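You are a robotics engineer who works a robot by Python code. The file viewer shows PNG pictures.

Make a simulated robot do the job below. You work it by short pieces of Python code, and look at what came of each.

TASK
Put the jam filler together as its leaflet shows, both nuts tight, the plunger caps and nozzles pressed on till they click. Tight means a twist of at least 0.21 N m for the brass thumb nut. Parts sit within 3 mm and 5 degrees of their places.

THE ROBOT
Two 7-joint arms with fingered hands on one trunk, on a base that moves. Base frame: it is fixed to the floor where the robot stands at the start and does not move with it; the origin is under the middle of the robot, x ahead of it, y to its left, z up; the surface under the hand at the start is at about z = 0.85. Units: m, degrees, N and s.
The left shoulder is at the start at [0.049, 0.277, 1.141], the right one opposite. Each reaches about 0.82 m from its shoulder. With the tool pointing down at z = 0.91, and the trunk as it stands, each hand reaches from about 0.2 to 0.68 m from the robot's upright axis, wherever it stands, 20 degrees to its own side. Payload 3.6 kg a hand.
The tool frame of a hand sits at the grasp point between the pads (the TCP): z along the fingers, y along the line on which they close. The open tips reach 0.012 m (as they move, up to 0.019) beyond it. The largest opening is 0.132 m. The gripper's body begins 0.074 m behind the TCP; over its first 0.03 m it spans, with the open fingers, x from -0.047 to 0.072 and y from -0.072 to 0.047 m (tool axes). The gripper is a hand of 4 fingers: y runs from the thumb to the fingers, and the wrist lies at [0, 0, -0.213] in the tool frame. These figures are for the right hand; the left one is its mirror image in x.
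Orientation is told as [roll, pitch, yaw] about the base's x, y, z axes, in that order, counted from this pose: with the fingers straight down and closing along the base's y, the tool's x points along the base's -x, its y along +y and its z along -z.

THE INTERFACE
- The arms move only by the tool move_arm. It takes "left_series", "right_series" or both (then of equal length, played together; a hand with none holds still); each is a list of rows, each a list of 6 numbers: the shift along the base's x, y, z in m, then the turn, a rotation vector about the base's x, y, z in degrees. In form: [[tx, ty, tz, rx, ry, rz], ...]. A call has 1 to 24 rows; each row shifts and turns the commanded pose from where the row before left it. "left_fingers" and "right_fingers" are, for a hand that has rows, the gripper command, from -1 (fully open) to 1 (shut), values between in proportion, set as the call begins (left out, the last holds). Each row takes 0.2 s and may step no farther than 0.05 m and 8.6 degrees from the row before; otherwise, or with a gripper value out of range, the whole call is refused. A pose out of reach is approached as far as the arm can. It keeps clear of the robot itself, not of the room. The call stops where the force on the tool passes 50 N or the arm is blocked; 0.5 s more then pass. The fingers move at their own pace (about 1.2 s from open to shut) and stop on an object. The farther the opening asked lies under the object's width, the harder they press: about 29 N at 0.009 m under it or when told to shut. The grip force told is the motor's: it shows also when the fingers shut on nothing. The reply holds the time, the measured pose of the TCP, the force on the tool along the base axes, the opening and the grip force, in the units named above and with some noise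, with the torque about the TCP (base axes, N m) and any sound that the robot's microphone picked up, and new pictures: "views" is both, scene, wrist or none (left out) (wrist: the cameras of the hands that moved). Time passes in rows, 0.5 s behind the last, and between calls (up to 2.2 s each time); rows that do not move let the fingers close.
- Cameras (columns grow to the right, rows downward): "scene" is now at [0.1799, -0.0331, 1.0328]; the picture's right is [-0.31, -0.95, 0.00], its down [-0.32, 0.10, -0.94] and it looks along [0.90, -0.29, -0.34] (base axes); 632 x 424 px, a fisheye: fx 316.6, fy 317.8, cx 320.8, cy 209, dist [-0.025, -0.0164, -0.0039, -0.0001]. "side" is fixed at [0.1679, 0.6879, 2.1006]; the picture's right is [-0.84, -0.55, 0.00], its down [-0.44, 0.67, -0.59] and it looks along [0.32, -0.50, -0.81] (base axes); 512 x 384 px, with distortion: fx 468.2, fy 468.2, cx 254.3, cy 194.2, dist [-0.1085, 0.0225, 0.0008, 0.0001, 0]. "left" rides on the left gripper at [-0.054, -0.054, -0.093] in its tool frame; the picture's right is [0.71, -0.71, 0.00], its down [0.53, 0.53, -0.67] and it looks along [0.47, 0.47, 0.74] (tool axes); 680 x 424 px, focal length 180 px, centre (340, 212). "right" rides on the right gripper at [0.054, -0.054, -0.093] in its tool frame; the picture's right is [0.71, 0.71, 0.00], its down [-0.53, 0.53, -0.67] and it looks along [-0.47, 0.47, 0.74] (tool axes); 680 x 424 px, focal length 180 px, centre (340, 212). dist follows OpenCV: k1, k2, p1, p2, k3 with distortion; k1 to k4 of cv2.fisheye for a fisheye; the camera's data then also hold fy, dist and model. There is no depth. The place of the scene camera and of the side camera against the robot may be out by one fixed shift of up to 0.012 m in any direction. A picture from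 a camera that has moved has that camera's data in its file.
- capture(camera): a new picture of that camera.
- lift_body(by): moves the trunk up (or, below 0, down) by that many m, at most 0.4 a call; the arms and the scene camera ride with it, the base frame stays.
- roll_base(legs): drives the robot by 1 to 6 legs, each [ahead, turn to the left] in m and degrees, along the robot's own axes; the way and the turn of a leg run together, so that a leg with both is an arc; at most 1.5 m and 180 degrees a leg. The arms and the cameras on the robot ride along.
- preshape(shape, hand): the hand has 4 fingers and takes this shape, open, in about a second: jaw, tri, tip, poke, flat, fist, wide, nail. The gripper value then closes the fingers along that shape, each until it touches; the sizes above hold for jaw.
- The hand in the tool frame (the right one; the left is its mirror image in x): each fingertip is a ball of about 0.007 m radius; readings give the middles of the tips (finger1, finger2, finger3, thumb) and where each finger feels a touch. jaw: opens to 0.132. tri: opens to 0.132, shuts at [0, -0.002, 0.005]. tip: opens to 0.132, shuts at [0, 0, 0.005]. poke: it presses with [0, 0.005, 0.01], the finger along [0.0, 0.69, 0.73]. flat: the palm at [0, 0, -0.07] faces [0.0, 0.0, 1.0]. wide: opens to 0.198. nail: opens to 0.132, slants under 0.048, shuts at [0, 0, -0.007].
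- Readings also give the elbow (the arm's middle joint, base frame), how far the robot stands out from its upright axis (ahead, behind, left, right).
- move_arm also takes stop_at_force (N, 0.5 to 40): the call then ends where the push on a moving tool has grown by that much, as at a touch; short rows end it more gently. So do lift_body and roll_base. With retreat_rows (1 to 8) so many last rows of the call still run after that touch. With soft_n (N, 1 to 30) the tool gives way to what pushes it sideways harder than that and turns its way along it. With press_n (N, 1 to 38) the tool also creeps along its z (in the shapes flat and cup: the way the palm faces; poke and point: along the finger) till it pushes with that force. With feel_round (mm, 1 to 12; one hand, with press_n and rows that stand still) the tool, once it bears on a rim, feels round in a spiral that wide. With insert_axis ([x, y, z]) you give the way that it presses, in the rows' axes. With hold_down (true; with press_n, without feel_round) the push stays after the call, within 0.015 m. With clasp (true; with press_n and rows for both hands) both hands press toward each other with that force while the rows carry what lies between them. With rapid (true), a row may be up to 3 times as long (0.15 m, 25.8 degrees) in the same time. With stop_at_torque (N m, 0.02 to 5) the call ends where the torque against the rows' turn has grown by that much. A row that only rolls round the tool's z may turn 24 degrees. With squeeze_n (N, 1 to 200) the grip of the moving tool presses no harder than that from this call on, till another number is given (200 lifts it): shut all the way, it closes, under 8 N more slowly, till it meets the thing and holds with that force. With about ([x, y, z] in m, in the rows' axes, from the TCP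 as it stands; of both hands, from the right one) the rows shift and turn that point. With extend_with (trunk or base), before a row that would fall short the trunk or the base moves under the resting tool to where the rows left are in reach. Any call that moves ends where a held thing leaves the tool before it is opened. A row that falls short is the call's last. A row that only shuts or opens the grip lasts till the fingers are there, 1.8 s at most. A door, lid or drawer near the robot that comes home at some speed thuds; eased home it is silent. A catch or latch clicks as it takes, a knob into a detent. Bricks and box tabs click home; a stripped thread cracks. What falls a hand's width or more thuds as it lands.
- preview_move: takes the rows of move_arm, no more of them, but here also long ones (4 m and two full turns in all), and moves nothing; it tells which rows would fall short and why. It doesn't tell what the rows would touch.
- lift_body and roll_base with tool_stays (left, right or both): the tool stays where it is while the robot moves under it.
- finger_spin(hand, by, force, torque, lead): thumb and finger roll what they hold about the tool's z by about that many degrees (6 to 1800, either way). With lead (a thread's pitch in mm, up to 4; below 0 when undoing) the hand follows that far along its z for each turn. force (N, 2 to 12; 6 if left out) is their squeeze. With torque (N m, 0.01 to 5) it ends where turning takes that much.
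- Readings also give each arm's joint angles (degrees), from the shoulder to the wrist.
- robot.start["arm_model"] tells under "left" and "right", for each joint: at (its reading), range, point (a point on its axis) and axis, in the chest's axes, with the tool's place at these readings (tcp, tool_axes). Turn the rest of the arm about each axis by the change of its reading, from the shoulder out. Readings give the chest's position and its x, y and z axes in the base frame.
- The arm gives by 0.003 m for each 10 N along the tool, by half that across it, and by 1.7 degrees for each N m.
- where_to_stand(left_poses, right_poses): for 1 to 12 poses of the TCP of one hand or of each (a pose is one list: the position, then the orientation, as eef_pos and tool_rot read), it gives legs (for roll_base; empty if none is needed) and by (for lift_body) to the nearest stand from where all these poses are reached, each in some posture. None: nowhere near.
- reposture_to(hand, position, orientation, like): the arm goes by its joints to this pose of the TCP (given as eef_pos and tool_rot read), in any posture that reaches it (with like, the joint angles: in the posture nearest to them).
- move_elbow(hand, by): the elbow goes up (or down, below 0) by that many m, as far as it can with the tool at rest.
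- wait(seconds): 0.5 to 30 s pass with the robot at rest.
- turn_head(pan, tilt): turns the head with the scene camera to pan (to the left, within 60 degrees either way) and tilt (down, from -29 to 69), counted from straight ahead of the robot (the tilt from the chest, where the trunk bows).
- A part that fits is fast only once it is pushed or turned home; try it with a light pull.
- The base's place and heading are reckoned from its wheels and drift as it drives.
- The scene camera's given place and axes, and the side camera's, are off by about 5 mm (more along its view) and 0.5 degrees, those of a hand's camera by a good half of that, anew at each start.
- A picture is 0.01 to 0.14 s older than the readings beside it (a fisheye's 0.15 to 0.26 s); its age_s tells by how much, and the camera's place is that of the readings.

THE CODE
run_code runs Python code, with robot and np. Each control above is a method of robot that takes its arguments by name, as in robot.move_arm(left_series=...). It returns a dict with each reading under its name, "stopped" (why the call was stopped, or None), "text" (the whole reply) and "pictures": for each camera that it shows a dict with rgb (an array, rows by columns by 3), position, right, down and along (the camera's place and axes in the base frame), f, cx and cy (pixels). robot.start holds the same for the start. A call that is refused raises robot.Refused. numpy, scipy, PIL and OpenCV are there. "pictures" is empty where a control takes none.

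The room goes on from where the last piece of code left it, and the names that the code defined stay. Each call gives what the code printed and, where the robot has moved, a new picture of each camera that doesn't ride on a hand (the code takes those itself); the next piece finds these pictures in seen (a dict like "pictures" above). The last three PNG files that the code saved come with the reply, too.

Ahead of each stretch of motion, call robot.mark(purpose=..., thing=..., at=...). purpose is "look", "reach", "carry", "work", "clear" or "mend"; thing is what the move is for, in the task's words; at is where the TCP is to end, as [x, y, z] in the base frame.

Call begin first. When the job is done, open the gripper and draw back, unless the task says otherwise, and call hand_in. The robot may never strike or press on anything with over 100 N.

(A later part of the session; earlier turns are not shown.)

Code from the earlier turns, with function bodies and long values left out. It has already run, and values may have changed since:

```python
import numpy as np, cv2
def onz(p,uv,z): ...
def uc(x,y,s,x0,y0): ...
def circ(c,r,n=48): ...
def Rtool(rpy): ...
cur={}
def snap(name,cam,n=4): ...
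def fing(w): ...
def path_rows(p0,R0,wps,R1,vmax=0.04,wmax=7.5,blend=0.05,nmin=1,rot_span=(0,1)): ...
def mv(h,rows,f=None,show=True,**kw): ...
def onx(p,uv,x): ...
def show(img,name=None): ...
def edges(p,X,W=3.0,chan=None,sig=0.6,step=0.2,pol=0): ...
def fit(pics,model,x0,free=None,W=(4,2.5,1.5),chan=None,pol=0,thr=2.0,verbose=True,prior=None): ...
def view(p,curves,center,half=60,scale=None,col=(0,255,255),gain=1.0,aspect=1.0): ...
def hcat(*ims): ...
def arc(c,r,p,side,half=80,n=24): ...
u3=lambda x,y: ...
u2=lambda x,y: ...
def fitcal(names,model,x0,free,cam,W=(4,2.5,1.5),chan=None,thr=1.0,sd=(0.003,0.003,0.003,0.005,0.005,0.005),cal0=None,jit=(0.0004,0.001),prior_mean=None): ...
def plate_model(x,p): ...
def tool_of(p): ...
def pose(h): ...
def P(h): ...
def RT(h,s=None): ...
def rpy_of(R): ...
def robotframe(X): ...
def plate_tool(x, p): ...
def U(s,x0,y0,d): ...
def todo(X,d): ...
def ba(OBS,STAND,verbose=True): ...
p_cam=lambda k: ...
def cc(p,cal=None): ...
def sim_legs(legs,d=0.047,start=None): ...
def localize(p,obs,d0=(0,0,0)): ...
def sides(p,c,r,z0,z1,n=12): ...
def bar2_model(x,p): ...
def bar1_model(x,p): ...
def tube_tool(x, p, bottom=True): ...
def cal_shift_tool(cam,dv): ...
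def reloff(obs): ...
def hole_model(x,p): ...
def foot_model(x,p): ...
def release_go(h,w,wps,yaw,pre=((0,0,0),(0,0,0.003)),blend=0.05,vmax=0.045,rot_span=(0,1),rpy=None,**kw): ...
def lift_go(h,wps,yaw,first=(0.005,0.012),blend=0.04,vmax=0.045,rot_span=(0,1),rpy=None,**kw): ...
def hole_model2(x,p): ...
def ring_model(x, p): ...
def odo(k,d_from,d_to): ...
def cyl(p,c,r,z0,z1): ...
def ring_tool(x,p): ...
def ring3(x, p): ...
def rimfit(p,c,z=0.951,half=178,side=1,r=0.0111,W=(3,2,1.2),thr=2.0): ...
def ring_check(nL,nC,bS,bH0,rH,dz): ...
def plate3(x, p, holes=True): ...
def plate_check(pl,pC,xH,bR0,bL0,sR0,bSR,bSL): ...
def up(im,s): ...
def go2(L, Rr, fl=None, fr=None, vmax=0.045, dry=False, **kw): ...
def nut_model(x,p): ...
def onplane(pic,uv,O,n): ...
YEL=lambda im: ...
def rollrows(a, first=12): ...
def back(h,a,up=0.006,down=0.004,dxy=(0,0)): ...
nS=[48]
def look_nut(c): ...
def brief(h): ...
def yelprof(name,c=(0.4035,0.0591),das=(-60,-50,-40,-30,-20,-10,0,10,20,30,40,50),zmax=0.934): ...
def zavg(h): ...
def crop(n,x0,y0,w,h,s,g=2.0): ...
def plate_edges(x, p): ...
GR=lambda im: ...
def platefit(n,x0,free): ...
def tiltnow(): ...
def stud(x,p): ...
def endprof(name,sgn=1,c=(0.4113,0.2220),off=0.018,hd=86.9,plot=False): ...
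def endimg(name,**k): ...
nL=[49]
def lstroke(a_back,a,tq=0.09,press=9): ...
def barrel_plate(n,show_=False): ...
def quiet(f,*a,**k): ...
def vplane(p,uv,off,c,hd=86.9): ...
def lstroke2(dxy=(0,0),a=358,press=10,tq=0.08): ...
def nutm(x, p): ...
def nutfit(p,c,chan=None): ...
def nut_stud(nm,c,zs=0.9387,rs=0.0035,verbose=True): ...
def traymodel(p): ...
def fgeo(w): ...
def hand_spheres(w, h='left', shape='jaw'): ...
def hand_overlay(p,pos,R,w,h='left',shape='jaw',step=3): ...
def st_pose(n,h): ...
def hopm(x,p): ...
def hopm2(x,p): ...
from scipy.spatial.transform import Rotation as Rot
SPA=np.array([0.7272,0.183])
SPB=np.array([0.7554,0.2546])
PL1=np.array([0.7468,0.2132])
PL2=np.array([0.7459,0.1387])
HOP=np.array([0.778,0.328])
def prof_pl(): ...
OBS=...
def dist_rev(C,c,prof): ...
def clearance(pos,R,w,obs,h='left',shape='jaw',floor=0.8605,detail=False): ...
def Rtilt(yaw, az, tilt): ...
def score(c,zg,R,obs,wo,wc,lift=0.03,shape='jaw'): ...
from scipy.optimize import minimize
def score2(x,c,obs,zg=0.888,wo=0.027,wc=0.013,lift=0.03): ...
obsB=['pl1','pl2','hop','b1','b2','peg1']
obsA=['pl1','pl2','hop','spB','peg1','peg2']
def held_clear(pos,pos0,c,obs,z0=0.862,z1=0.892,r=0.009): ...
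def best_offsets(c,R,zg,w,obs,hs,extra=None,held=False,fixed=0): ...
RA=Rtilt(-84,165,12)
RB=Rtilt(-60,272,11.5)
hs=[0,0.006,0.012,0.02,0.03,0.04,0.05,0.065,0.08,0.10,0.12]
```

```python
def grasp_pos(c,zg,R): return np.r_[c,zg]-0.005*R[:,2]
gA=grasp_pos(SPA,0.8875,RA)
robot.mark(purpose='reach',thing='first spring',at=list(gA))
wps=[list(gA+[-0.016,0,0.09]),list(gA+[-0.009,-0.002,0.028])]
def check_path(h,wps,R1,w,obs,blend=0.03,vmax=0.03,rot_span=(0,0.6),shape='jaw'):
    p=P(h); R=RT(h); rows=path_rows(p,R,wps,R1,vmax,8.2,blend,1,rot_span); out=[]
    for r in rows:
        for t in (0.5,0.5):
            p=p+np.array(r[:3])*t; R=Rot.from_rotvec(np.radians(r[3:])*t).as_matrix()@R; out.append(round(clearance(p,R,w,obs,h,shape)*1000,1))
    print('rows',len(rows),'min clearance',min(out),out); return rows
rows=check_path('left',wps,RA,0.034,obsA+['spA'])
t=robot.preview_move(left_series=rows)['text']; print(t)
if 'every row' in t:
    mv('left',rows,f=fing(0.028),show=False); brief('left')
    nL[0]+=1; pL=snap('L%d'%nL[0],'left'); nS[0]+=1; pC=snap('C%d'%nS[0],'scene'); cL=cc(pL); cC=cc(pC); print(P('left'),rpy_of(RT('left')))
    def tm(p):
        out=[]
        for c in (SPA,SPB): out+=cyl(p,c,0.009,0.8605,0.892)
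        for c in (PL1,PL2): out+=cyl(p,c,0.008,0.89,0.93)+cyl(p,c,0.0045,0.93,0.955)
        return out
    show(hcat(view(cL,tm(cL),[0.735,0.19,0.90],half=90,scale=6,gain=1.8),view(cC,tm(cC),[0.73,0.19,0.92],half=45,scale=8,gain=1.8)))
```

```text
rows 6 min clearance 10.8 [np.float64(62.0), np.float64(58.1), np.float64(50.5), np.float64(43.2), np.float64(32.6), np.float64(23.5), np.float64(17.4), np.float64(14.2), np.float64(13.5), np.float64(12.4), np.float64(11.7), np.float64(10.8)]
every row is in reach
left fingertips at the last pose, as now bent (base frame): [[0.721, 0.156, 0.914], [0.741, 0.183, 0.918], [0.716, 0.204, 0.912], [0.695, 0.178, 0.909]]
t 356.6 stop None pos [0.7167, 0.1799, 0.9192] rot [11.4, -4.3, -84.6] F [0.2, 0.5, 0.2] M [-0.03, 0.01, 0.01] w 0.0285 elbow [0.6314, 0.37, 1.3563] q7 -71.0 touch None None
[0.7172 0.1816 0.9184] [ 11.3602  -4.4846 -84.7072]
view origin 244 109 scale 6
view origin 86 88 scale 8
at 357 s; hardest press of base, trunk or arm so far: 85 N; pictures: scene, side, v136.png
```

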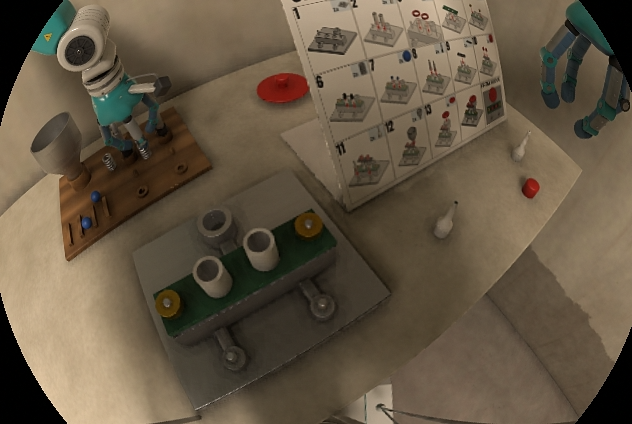

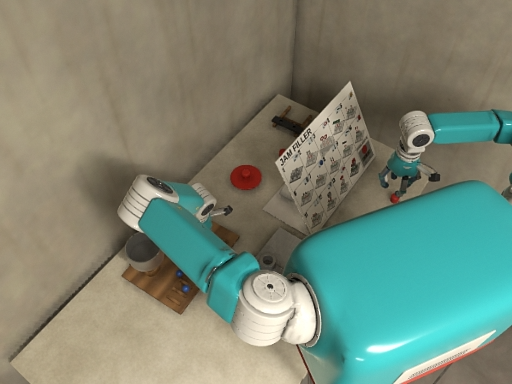

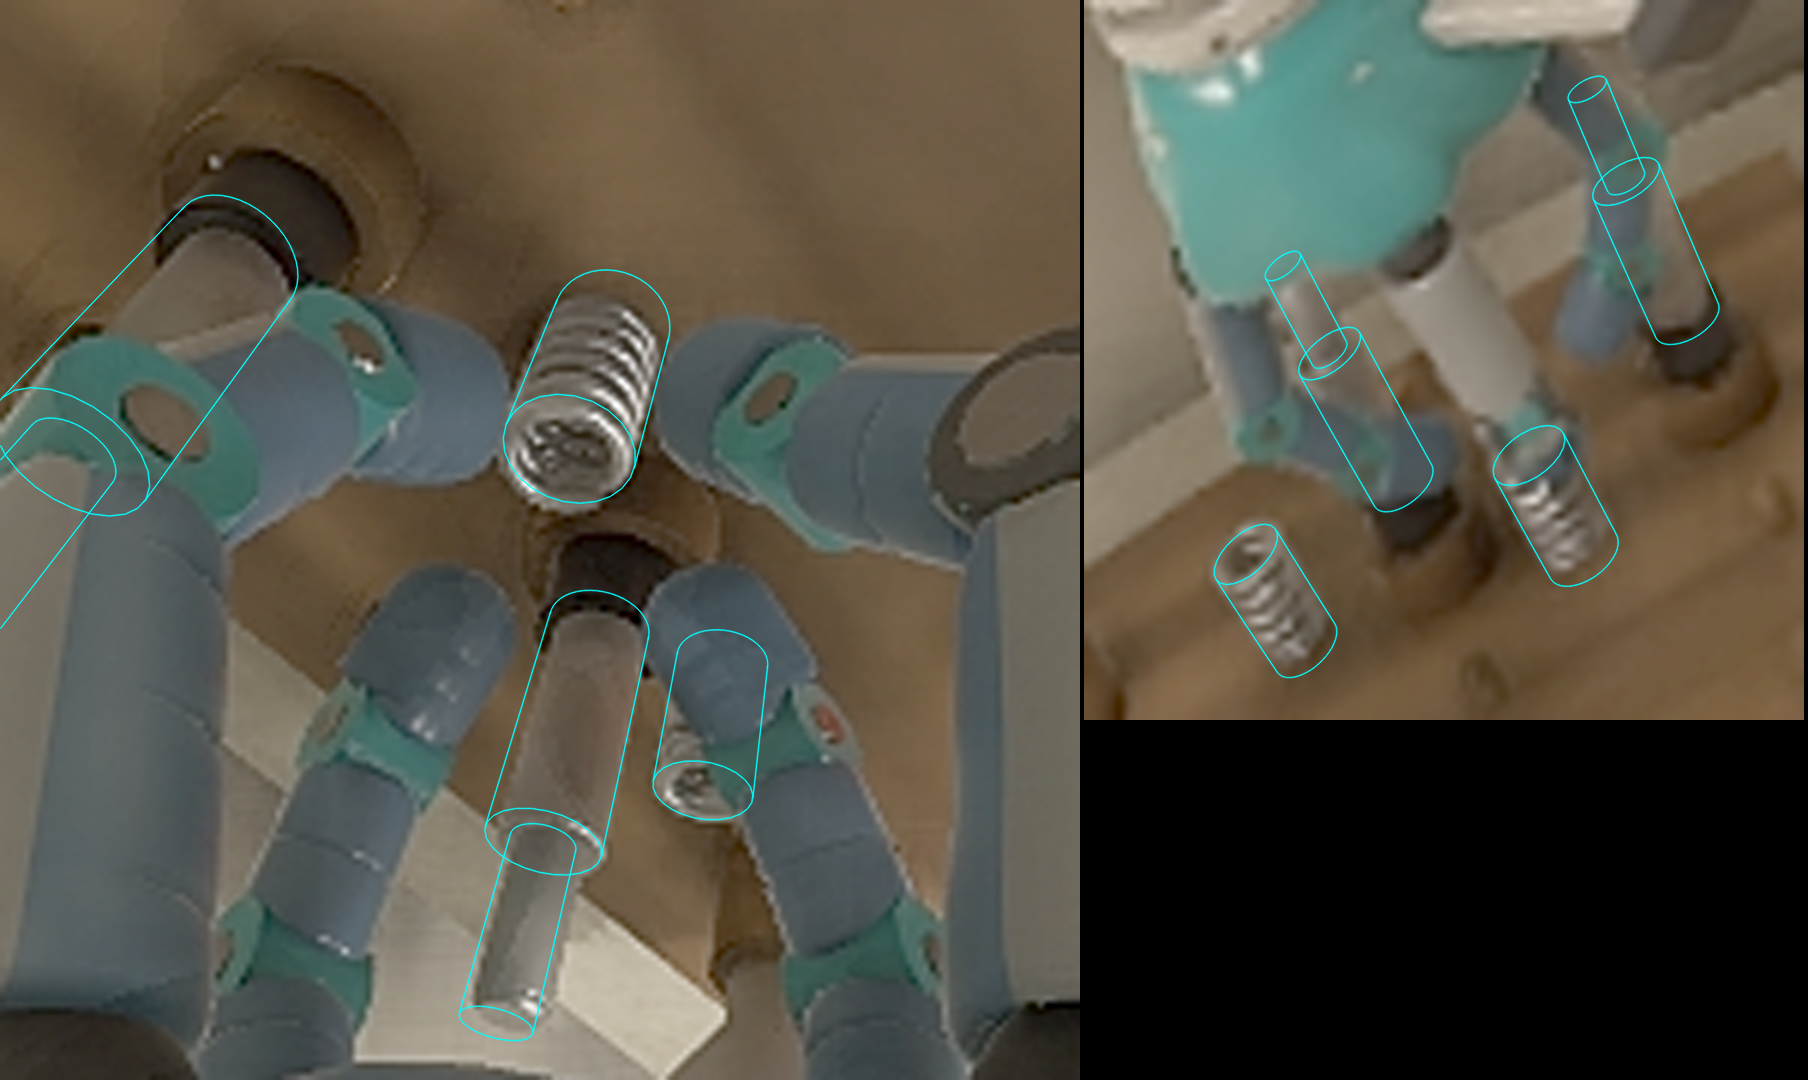

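```python
X=onz(cL,uc(566,455,6,244,109),0.8925); print(X)
gA=grasp_pos(X[:2],0.8875,RA)
p=P('left'); pts=[gA+[-0.005,-0.0005,0.018],gA+[-0.001,0,0.009],gA+[0,0,0.004],gA]
rows=[list(b-a) for a,b in zip([p]+pts[:-1],pts)]
mv('left',rows,stop_at_force=3,show=False); brief('left'); print(P('left')-gA)
nL[0]+=1; pL=snap('L%d'%nL[0],'left'); cL=cc(pL)
show(view(cL,tm(cL),[0.73,0.185,0.89],half=80,scale=6,gain=1.8))
```

```text
[0.7276 0.1831 0.8925]
t 358.2 stop None pos [0.7255, 0.1826, 0.8924] rot [11.4, -4.3, -84.6] F [-0.6, 0.7, 0.0] M [0.04, 0.01, 0.01] w 0.0285 elbow [0.6276, 0.3673, 1.3276] q7 -75.5 touch None None
[ 0.0012 -0.0006  0.0006]
view origin 260 120 scale 6
at 358 s; hardest press of base, trunk or arm so far: 85 N; pictures: scene, side, v137.png
```

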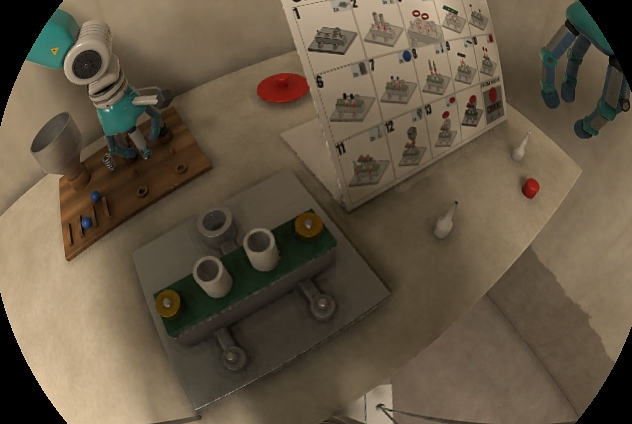

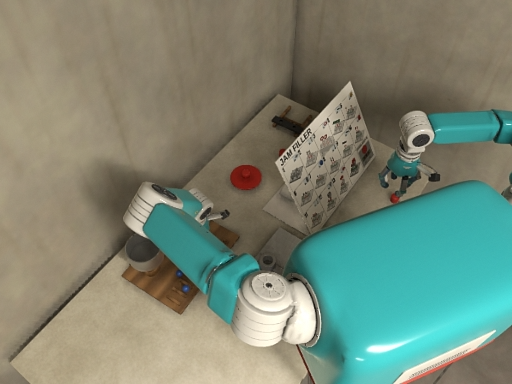

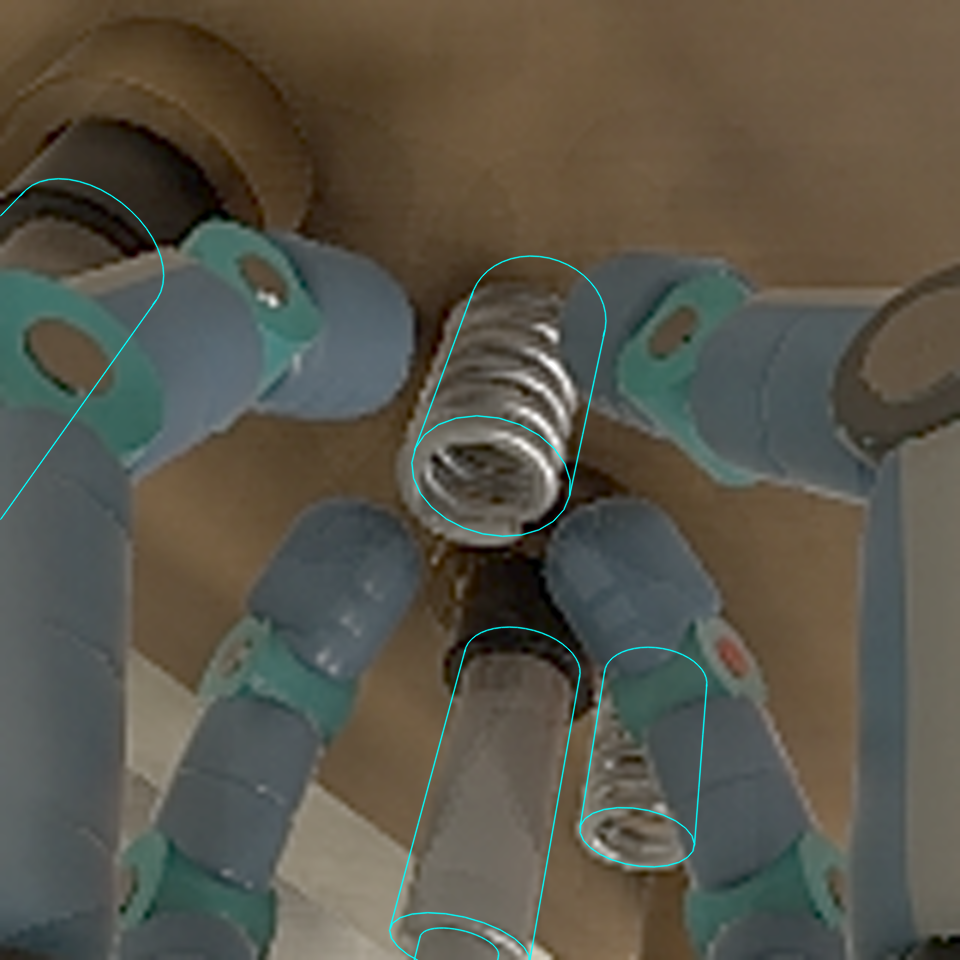

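```python
mv('left',[[0,0,0]]*4,f=1,squeeze_n=8)
nL[0]+=1; pL=snap('L%d'%nL[0],'left'); cL=cc(pL)
show(view(cL,tm(cL),[0.73,0.185,0.89],half=60,scale=7,gain=1.8))
```

```text
t=359.7 stopped=None left pos=[0.7257, 0.1827, 0.8925] rot=[11.4, -4.3, -84.6] F=[0.1, -0.1, 1.2] M=[-0.04, 0.01, -0.04] w=0.0146 grip=8.0 elbow=[0.6276, 0.3673, 1.3276] q=[77.1, 40.6, -122.9, 75.4, -98.2, 33.7, -75.4]
    left_mean force: [-0.02, -0.19, 0.33]
    left_fingertips: [[-0.014, -0.0005, 0.0049], [0.0005, 0.014, 0.0044], [0.0128, 0.0002, 0.0054], [-0.0001, -0.0125, 0.0049]]
    left_touch: [[-0.0089, 0.0, 0.0037], [0.0001, 0.0093, 0.0036], [0.0092, 0.0001, 0.0061], [-0.0002, -0.0093, 0.0047]]
    left joints allow a turn about the tool's z of: [90.0, -260.0]
    hardest press of base, trunk or arm so far: 85 N
    stops so far: 3
view origin 280 140 scale 7
at 360 s; hardest press of base, trunk or arm so far: 85 N; pictures: scene, side, v138.png
```

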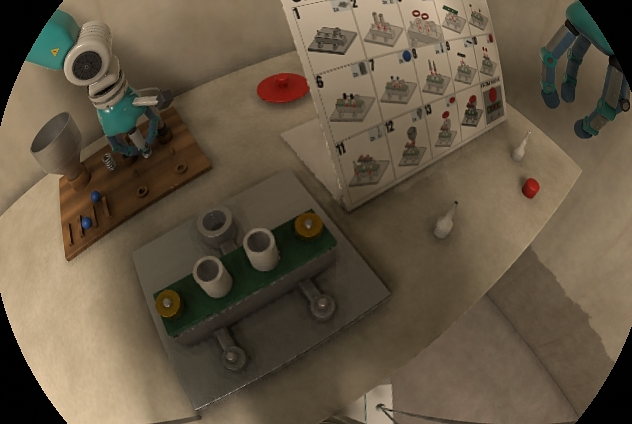

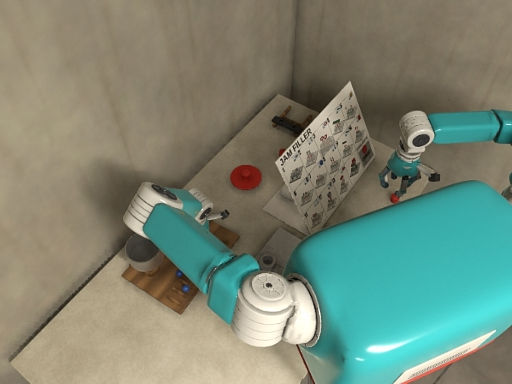

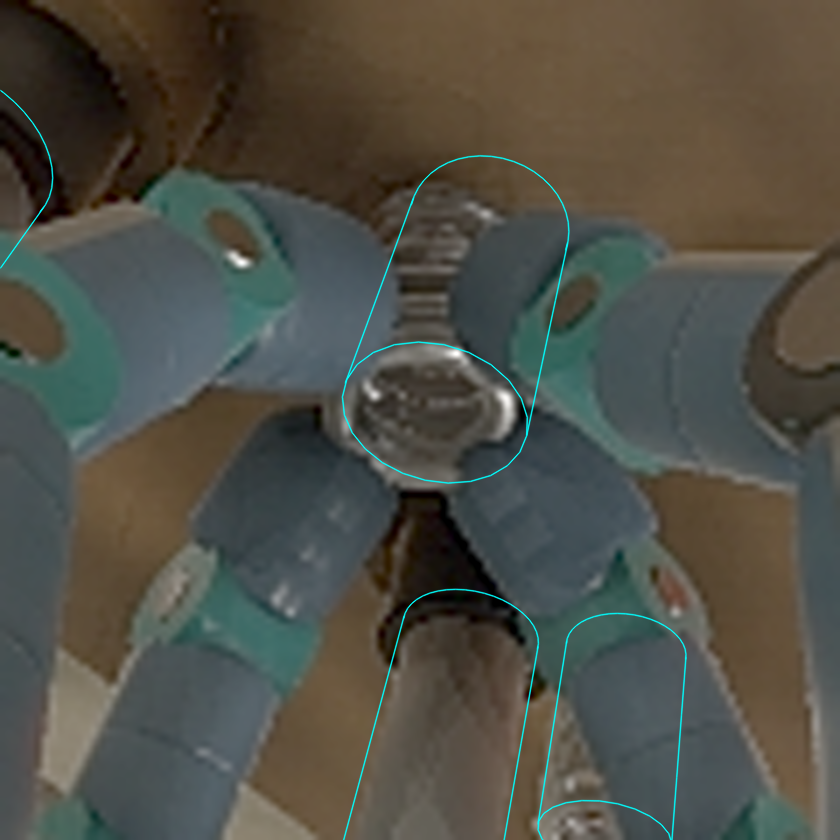

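```python
BR=np.array([0.4066,0.1143]); BL_=np.array([0.4094,0.1695])
robot.mark(purpose='carry',thing='first spring into the right barrel',at=[*BR,0.975])
p=P('left')
pre=[[0,0,0.005,0,0,0],[-0.001,-0.0005,0.012,0,0,0],[-0.006,-0.002,0.018,0,0,0],[-0.008,-0.001,0.025,0,0,0]]
p1=p+np.sum(pre,0)[:3]
rows=pre+path_rows(p1,RT('left'),[[p1[0]-0.03,p1[1]-0.003,1.0],[0.55,0.14,1.02],[*BR,1.015],[*BR,0.992]],Rtool([0,0,-48]),0.045,8.2,0.04,1,(0.2,0.9))
pp=p.copy(); R=RT('left'); cl=[]
for r in rows[:9]:
    pp=pp+r[:3]; R=Rot.from_rotvec(np.radians(r[3:])).as_matrix()@R; cl.append(round(clearance(pp,R,0.013,obsA)*1000,1))
t=robot.preview_move(left_series=rows)['text']; print(len(rows),cl,t)
if 'every row' in t and min(cl)>3:
    mv('left',rows)
    nL[0]+=1; pL=snap('L%d'%nL[0],'left'); nS[0]+=1; pC=snap('C%d'%nS[0],'scene'); cL=cc(pL); cC=cc(pC); p=P('left'); print(p,rpy_of(RT('left')))
    m=lambda q:cyl(q,p[:2],0.009,p[2]-0.030,p[2])+[circ([*BR,0.951],0.011)]
    show(hcat(view(cL,m(cL),[*BR,0.968],half=42,scale=11,gain=1.8),view(cC,m(cC),[*BR,0.972],half=42,scale=11,gain=1.8)))
```

```text
14 [np.float64(4.5), np.float64(6.0), np.float64(12.8), np.float64(20.4), np.float64(29.1), np.float64(52.8), np.float64(87.8), np.float64(122.4), np.float64(141.4)] every row is in reach
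left fingertips at the last pose, as now bent (base frame): [[0.414, 0.103, 0.986], [0.415, 0.123, 0.986], [0.396, 0.123, 0.986], [0.395, 0.105, 0.986]]
t=363.1 stopped=None left pos=[0.4043, 0.1132, 0.9904] rot=[0.0, 0.2, -47.8] F=[0.2, 0.5, 0.1] M=[-0.03, 0.01, 0.01] w=0.0162 grip=7.5 elbow=[0.5855, 0.2593, 1.3733] q=[90.4, 23.7, -110.4, 113.4, -104.3, 55.0, 9.8]
    left_fingertips: [[-0.014, -0.0005, 0.0049], [0.0005, 0.014, 0.0044], [0.0128, 0.0002, 0.0054], [-0.0002, -0.0127, 0.0036]]
    left_touch: [[-0.0083, 0.0004, 0.0044], [0.001, 0.0089, 0.0039], [0.0088, 0.0, 0.0051], [0.0, -0.0091, 0.0048]]
    left joints allow a turn about the tool's z of: [180.0, -200.0]
    hardest press of base, trunk or arm so far: 85 N
    stops so far: 3
[0.4044 0.114  0.9907] [ -0.0131   0.151  -47.8074]
view origin 295 140 scale 11
view origin 211 190 scale 11
at 363 s; hardest press of base, trunk or arm so far: 85 N; pictures: scene, side, v139.png
```

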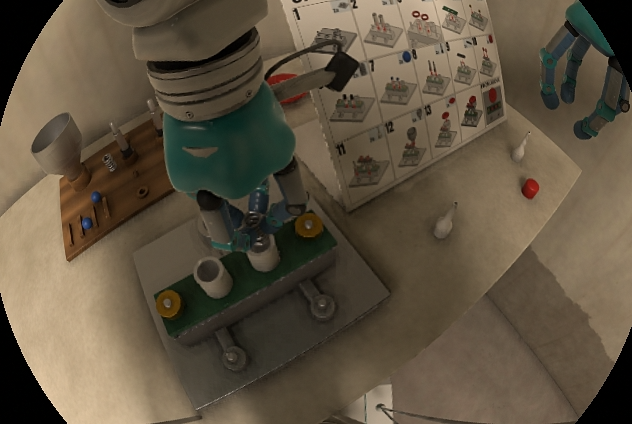

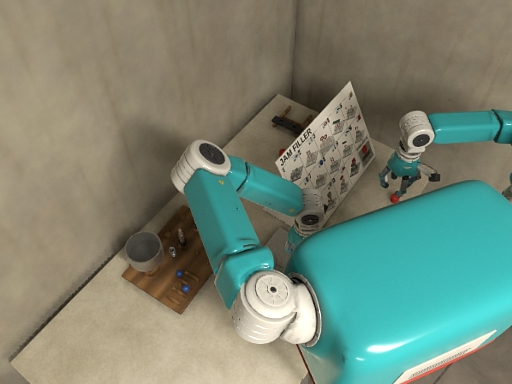

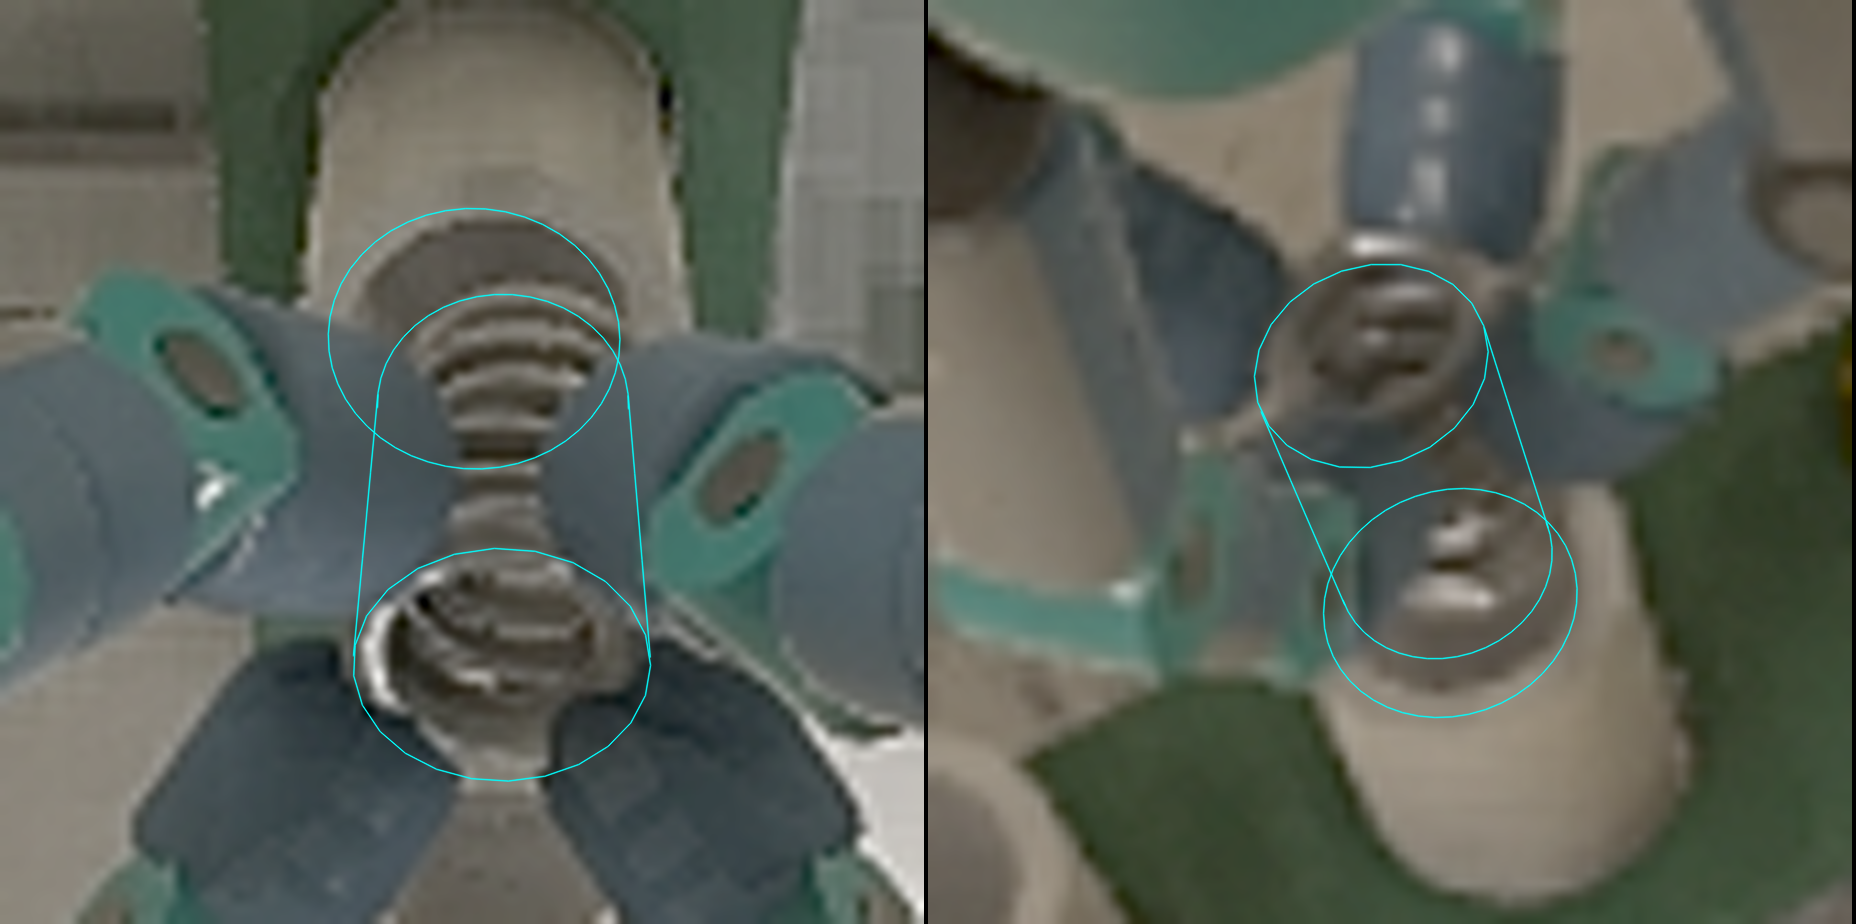

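```python
mv('left',[[0.0017,0.0014,-0.004,0,0,0]]+[[0,0,-0.0046,0,0,0]]*4,stop_at_force=2.5,show=False); brief('left'); p=P('left'); print(p)
nL[0]+=1; pL=snap('L%d'%nL[0],'left'); nS[0]+=1; pC=snap('C%d'%nS[0],'scene'); cL=cc(pL); cC=cc(pC)
show(hcat(view(cL,[],[*BR,0.958],half=42,scale=9,gain=1.8),view(cC,[],[*BR,0.96],half=42,scale=9,gain=1.8)))
```

```text
t 364.6 stop None pos [0.4057, 0.1156, 0.9692] rot [0.0, 0.3, -47.8] F [0.0, -0.5, 0.0] M [0.03, 0.02, 0.0] w 0.0162 elbow [0.583, 0.262, 1.3596] q7 9.7 touch [[-0.01, -0.0003, 0.004], [-0.0002, 0.009, 0.0038], [0.0086, -0.0002, 0.005], [0.0003, -0.0089, 0.0044]] None
[0.4079 0.1164 0.9714]
view origin 299 144 scale 9
view origin 214 197 scale 9
at 365 s; hardest press of base, trunk or arm so far: 85 N; pictures: scene, side, v140.png
```

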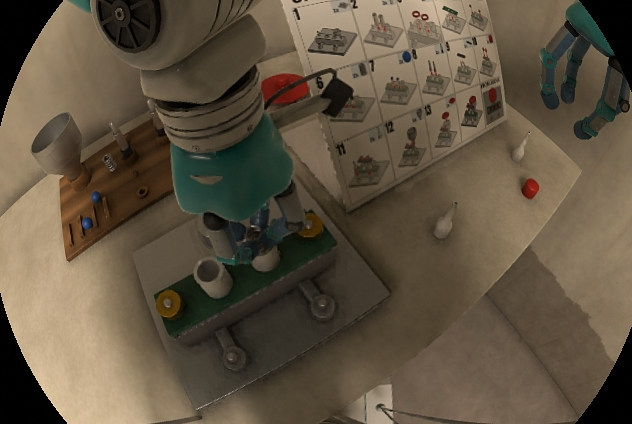

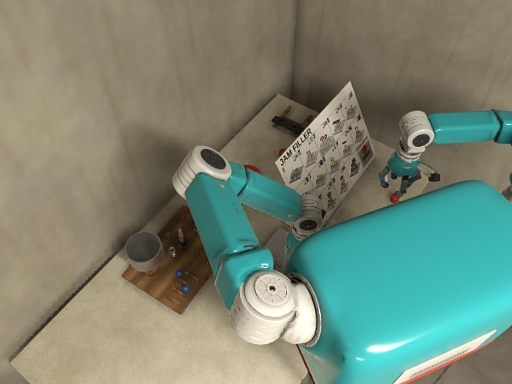

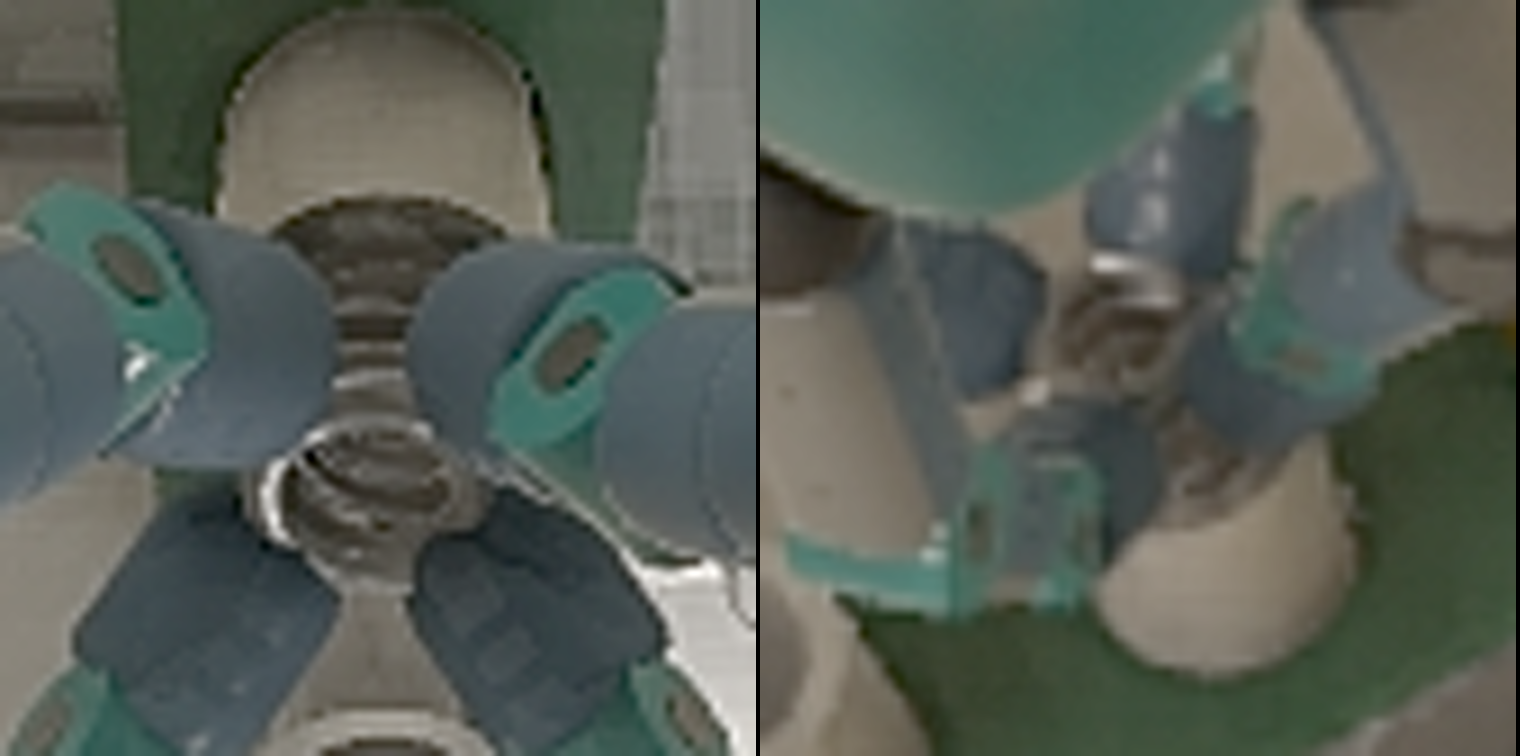

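```python
gB=grasp_pos(SPB,0.887,RB); del OBS['spA']
print(clearance(gB,RB,0.028,obsB,detail=True))
robot.mark(purpose='clear',thing='first spring',at=[*BR,0.99])
r=mv('left',[[0,0,0]]*2,f=fing(0.028),show=False); print([l for l in cur['text'].split('\n') if 'sound' in l or 'thud' in l]); brief('left')
nS[0]+=1; pC=snap('C%d'%nS[0],'scene'); nL[0]+=1; pL=snap('L%d'%nL[0],'left')
show(hcat(view(cc(pL),[],[*BR,0.958],half=42,scale=9,gain=1.8),view(cc(pC),[],[*BR,0.96],half=42,scale=9,gain=1.8)))
p=P('left')
wpsB=[[p[0],p[1],1.01],[0.60,0.19,1.03],list(gB+[-0.004,-0.014,0.125]),list(gB+[0,-0.011,0.07]),list(gB+[0,-0.0065,0.028])]
rowsB=check_path('left',wpsB,RB,0.028,obsB+['spB'],blend=0.04,vmax=0.04,rot_span=(0.05,0.6))
print(robot.preview_move(left_series=rowsB)['text'])
```

```text
{'pl1': (2.5, 'palm'), 'pl2': (6.2, 'cam'), 'hop': (5.3, 'f3'), 'peg1': (6.0, 'f1'), 'floor': (14.0, 'f1')}
[]
t 365.8 stop None pos [0.406, 0.1158, 0.9692] rot [0.0, 0.2, -47.8] F [0.0, 0.1, 0.4] M [0.05, -0.03, -0.02] w 0.0276 elbow [0.583, 0.262, 1.3596] q7 9.7 touch None None
view origin 300 144 scale 9
view origin 214 197 scale 9
rows 14 min clearance 6.9 [np.float64(103.7), np.float64(110.4), np.float64(121.0), np.float64(131.7), np.float64(135.9), np.float64(140.1), np.float64(141.8), np.float64(143.5), np.float64(145.1), np.float64(146.8), np.float64(148.4), np.float64(150.1), np.float64(141.8), np.float64(126.6), np.float64(111.1), np.float64(95.8), np.float64(81.4), np.float64(66.9), np.float64(53.1), np.float64(40.4), np.float64(27.1), np.float64(16.7), np.float64(12.5), np.float64(9.1), np.float64(8.8), np.float64(7.2), np.float64(6.9), np.float64(7.3)]
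every row is in reach
left fingertips at the last pose, as now bent (base frame): [[0.764, 0.229, 0.909], [0.771, 0.256, 0.915], [0.744, 0.263, 0.916], [0.737, 0.237, 0.911]]
at 366 s; hardest press of base, trunk or arm so far: 85 N; pictures: scene, side, v141.png
```

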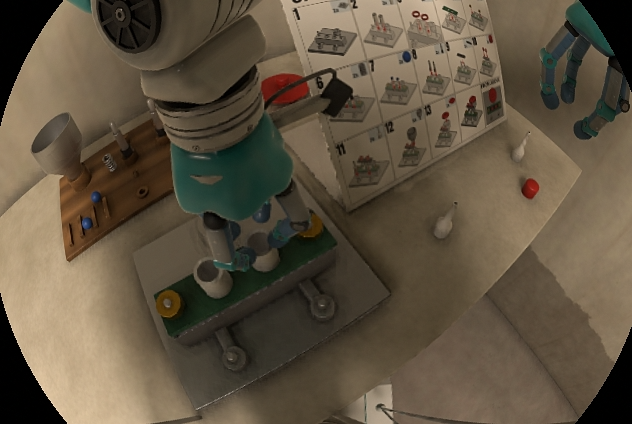

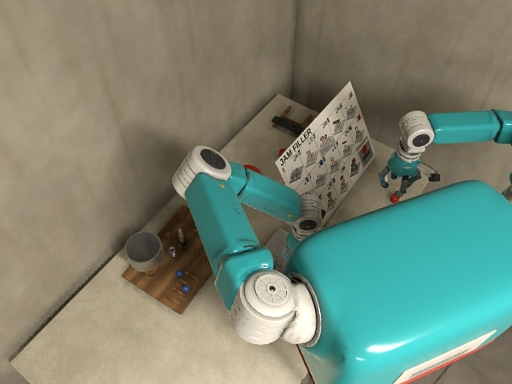

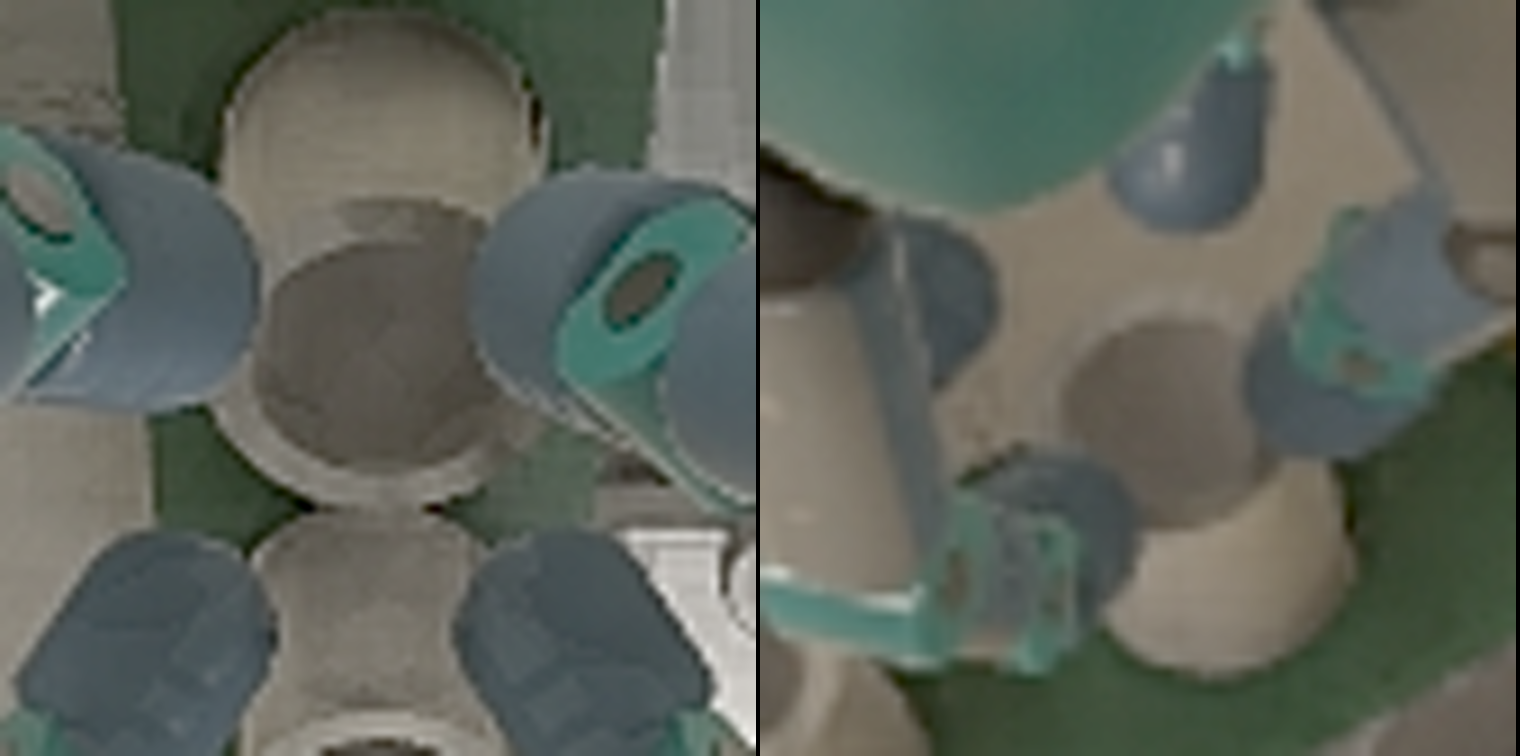

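```python
robot.mark(purpose='reach',thing='second spring',at=list(gB))
p=P('left')
r1=path_rows(p,RT('left'),[[p[0],p[1],1.01],[0.60,0.19,1.035],list(gB+[-0.004,-0.014,0.13]),list(gB+[0,-0.0125,0.095])],RB,0.042,8.2,0.04,1,(0.05,0.7))
r2=[[0,0.0015,-0.022,0,0,0],[0,0.002,-0.02,0,0,0],[0,0.0015,-0.015,0,0,0],[0,0.001,-0.01,0,0,0]]
mv('left',r1+r2,show=False); brief('left')
nL[0]+=1; pL=snap('L%d'%nL[0],'left'); nS[0]+=1; pC=snap('C%d'%nS[0],'scene'); cL=cc(pL); cC=cc(pC); print(P('left'),rpy_of(RT('left')),P('left')-gB)
def tm(p):
    out=cyl(p,SPB,0.009,0.8605,0.892)
    for c in (PL1,PL2): out+=cyl(p,c,0.008,0.89,0.93)+cyl(p,c,0.0045,0.93,0.955)
    return out+cyl(p,HOP,0.05,0.948,0.997)
show(hcat(view(cL,tm(cL),[0.755,0.25,0.90],half=110,scale=5,gain=1.8),view(cC,tm(cC),[0.755,0.25,0.93],half=50,scale=7,gain=1.8)))
```

```text
t 369.5 stop None pos [0.7536, 0.2459, 0.917] rot [5.6, 10.1, -59.3] F [0.5, -0.6, 0.6] M [-0.01, 0.0, -0.02] w 0.0275 elbow [0.631, 0.3855, 1.3149] q7 -82.9 touch None None
[0.7542 0.2476 0.9164] [  5.4155  10.0951 -59.382 ] [-0.0012 -0.006   0.0245]
view origin 228 75 scale 5
view origin 47 88 scale 7
at 369 s; hardest press of base, trunk or arm so far: 85 N; pictures: scene, side, v142.png
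```

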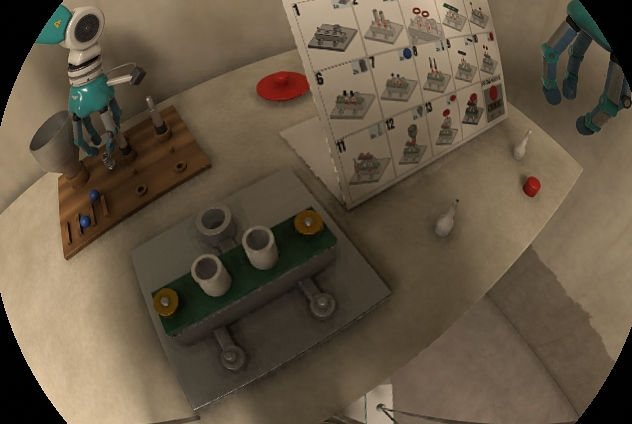

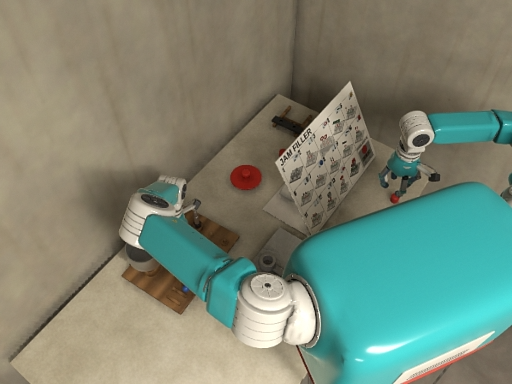

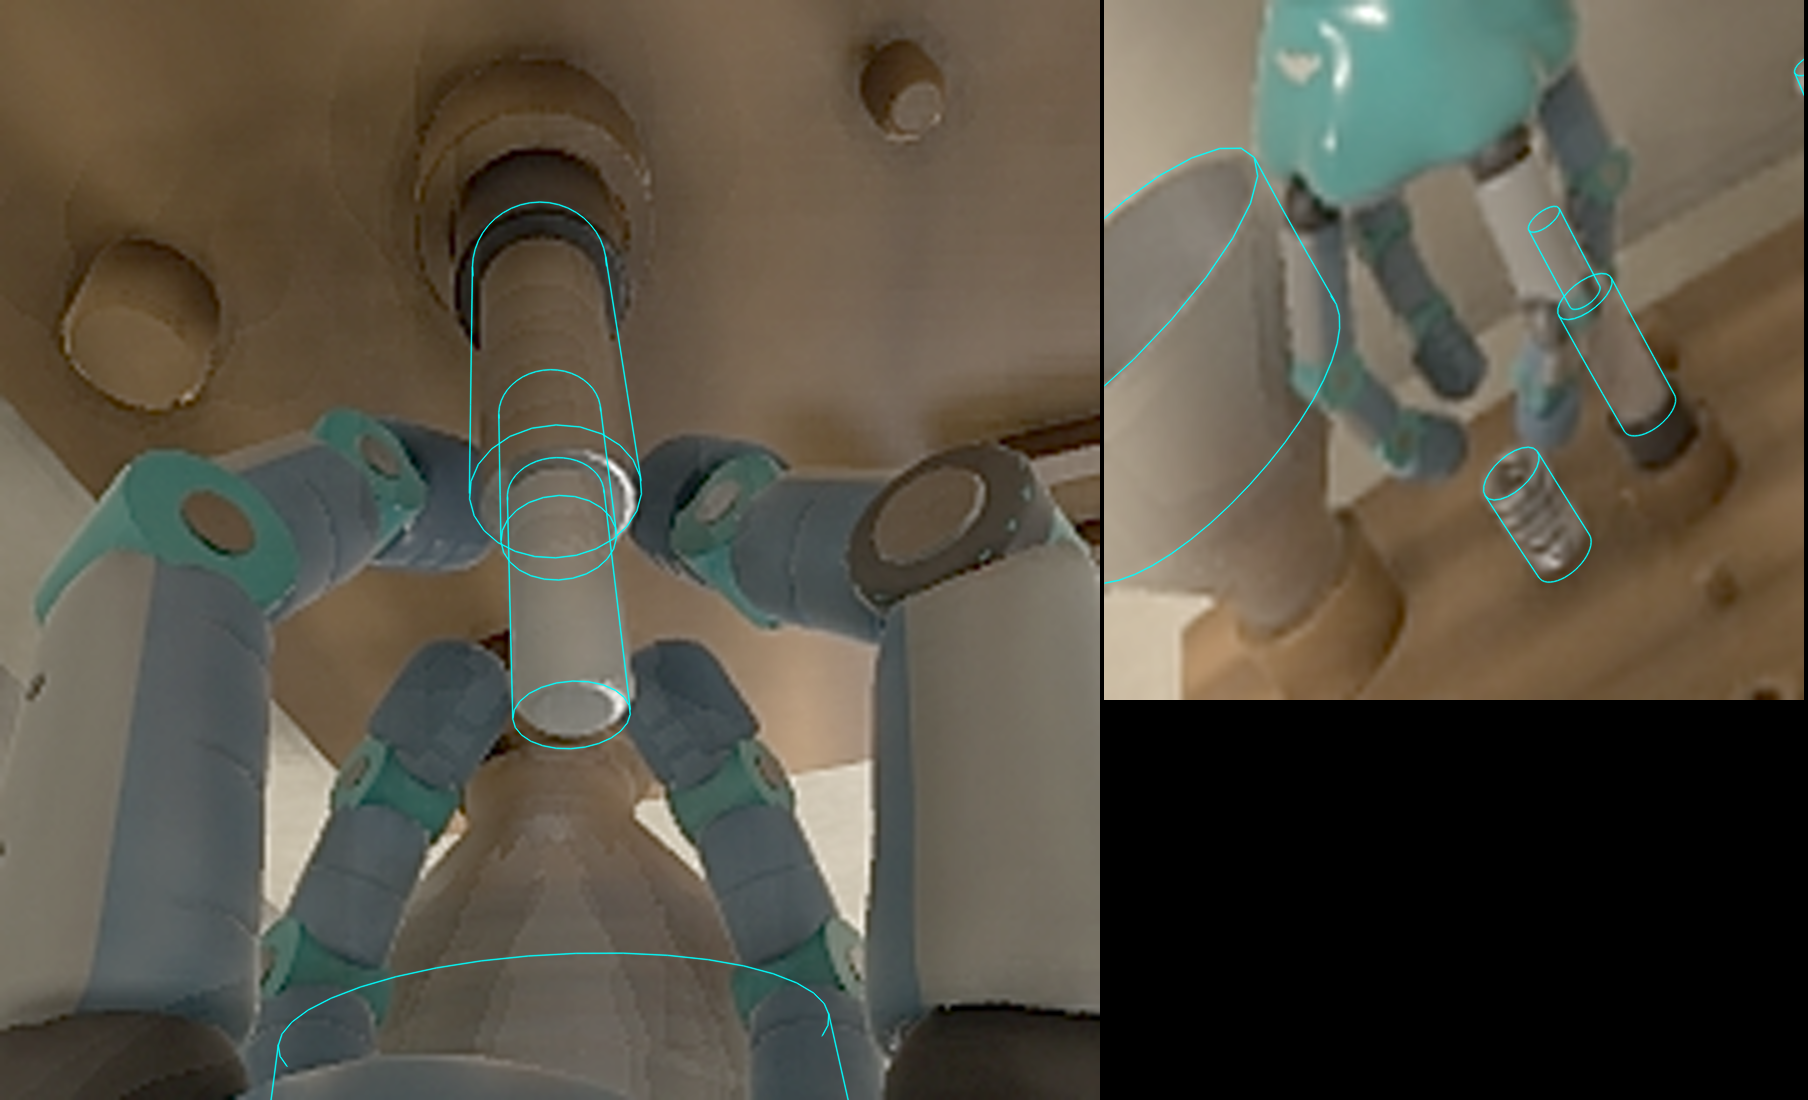

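```python
gB1=gB+[0,0,0.001]
p=P('left'); pts=[gB1+[0,-0.004,0.016],gB1+[0,-0.001,0.009],gB1+[0,0,0.004],gB1]
rows=[list(b-a) for a,b in zip([p]+pts[:-1],pts)]
mv('left',rows,stop_at_force=2.5,show=False); brief('left'); print(P('left')-gB1)
nL[0]+=1; pL=snap('L%d'%nL[0],'left'); nS[0]+=1; pC=snap('C%d'%nS[0],'scene'); cL=cc(pL); cC=cc(pC)
show(hcat(view(cL,tm(cL),[0.755,0.25,0.90],half=110,scale=5,gain=1.8),view(cC,tm(cC),[0.755,0.25,0.93],half=50,scale=7,gain=1.8)))
```

```text
t 371.1 stop None pos [0.7558, 0.2518, 0.894] rot [5.7, 10.0, -59.3] F [0.7, 0.1, 0.6] M [-0.03, -0.02, -0.04] w 0.0275 elbow [0.6297, 0.3844, 1.2982] q7 -84.9 touch None None
[ 0.0013 -0.0008  0.0015]
view origin 232 93 scale 5
view origin 47 88 scale 7
at 371 s; hardest press of base, trunk or arm so far: 85 N; pictures: scene, side, v143.png
```

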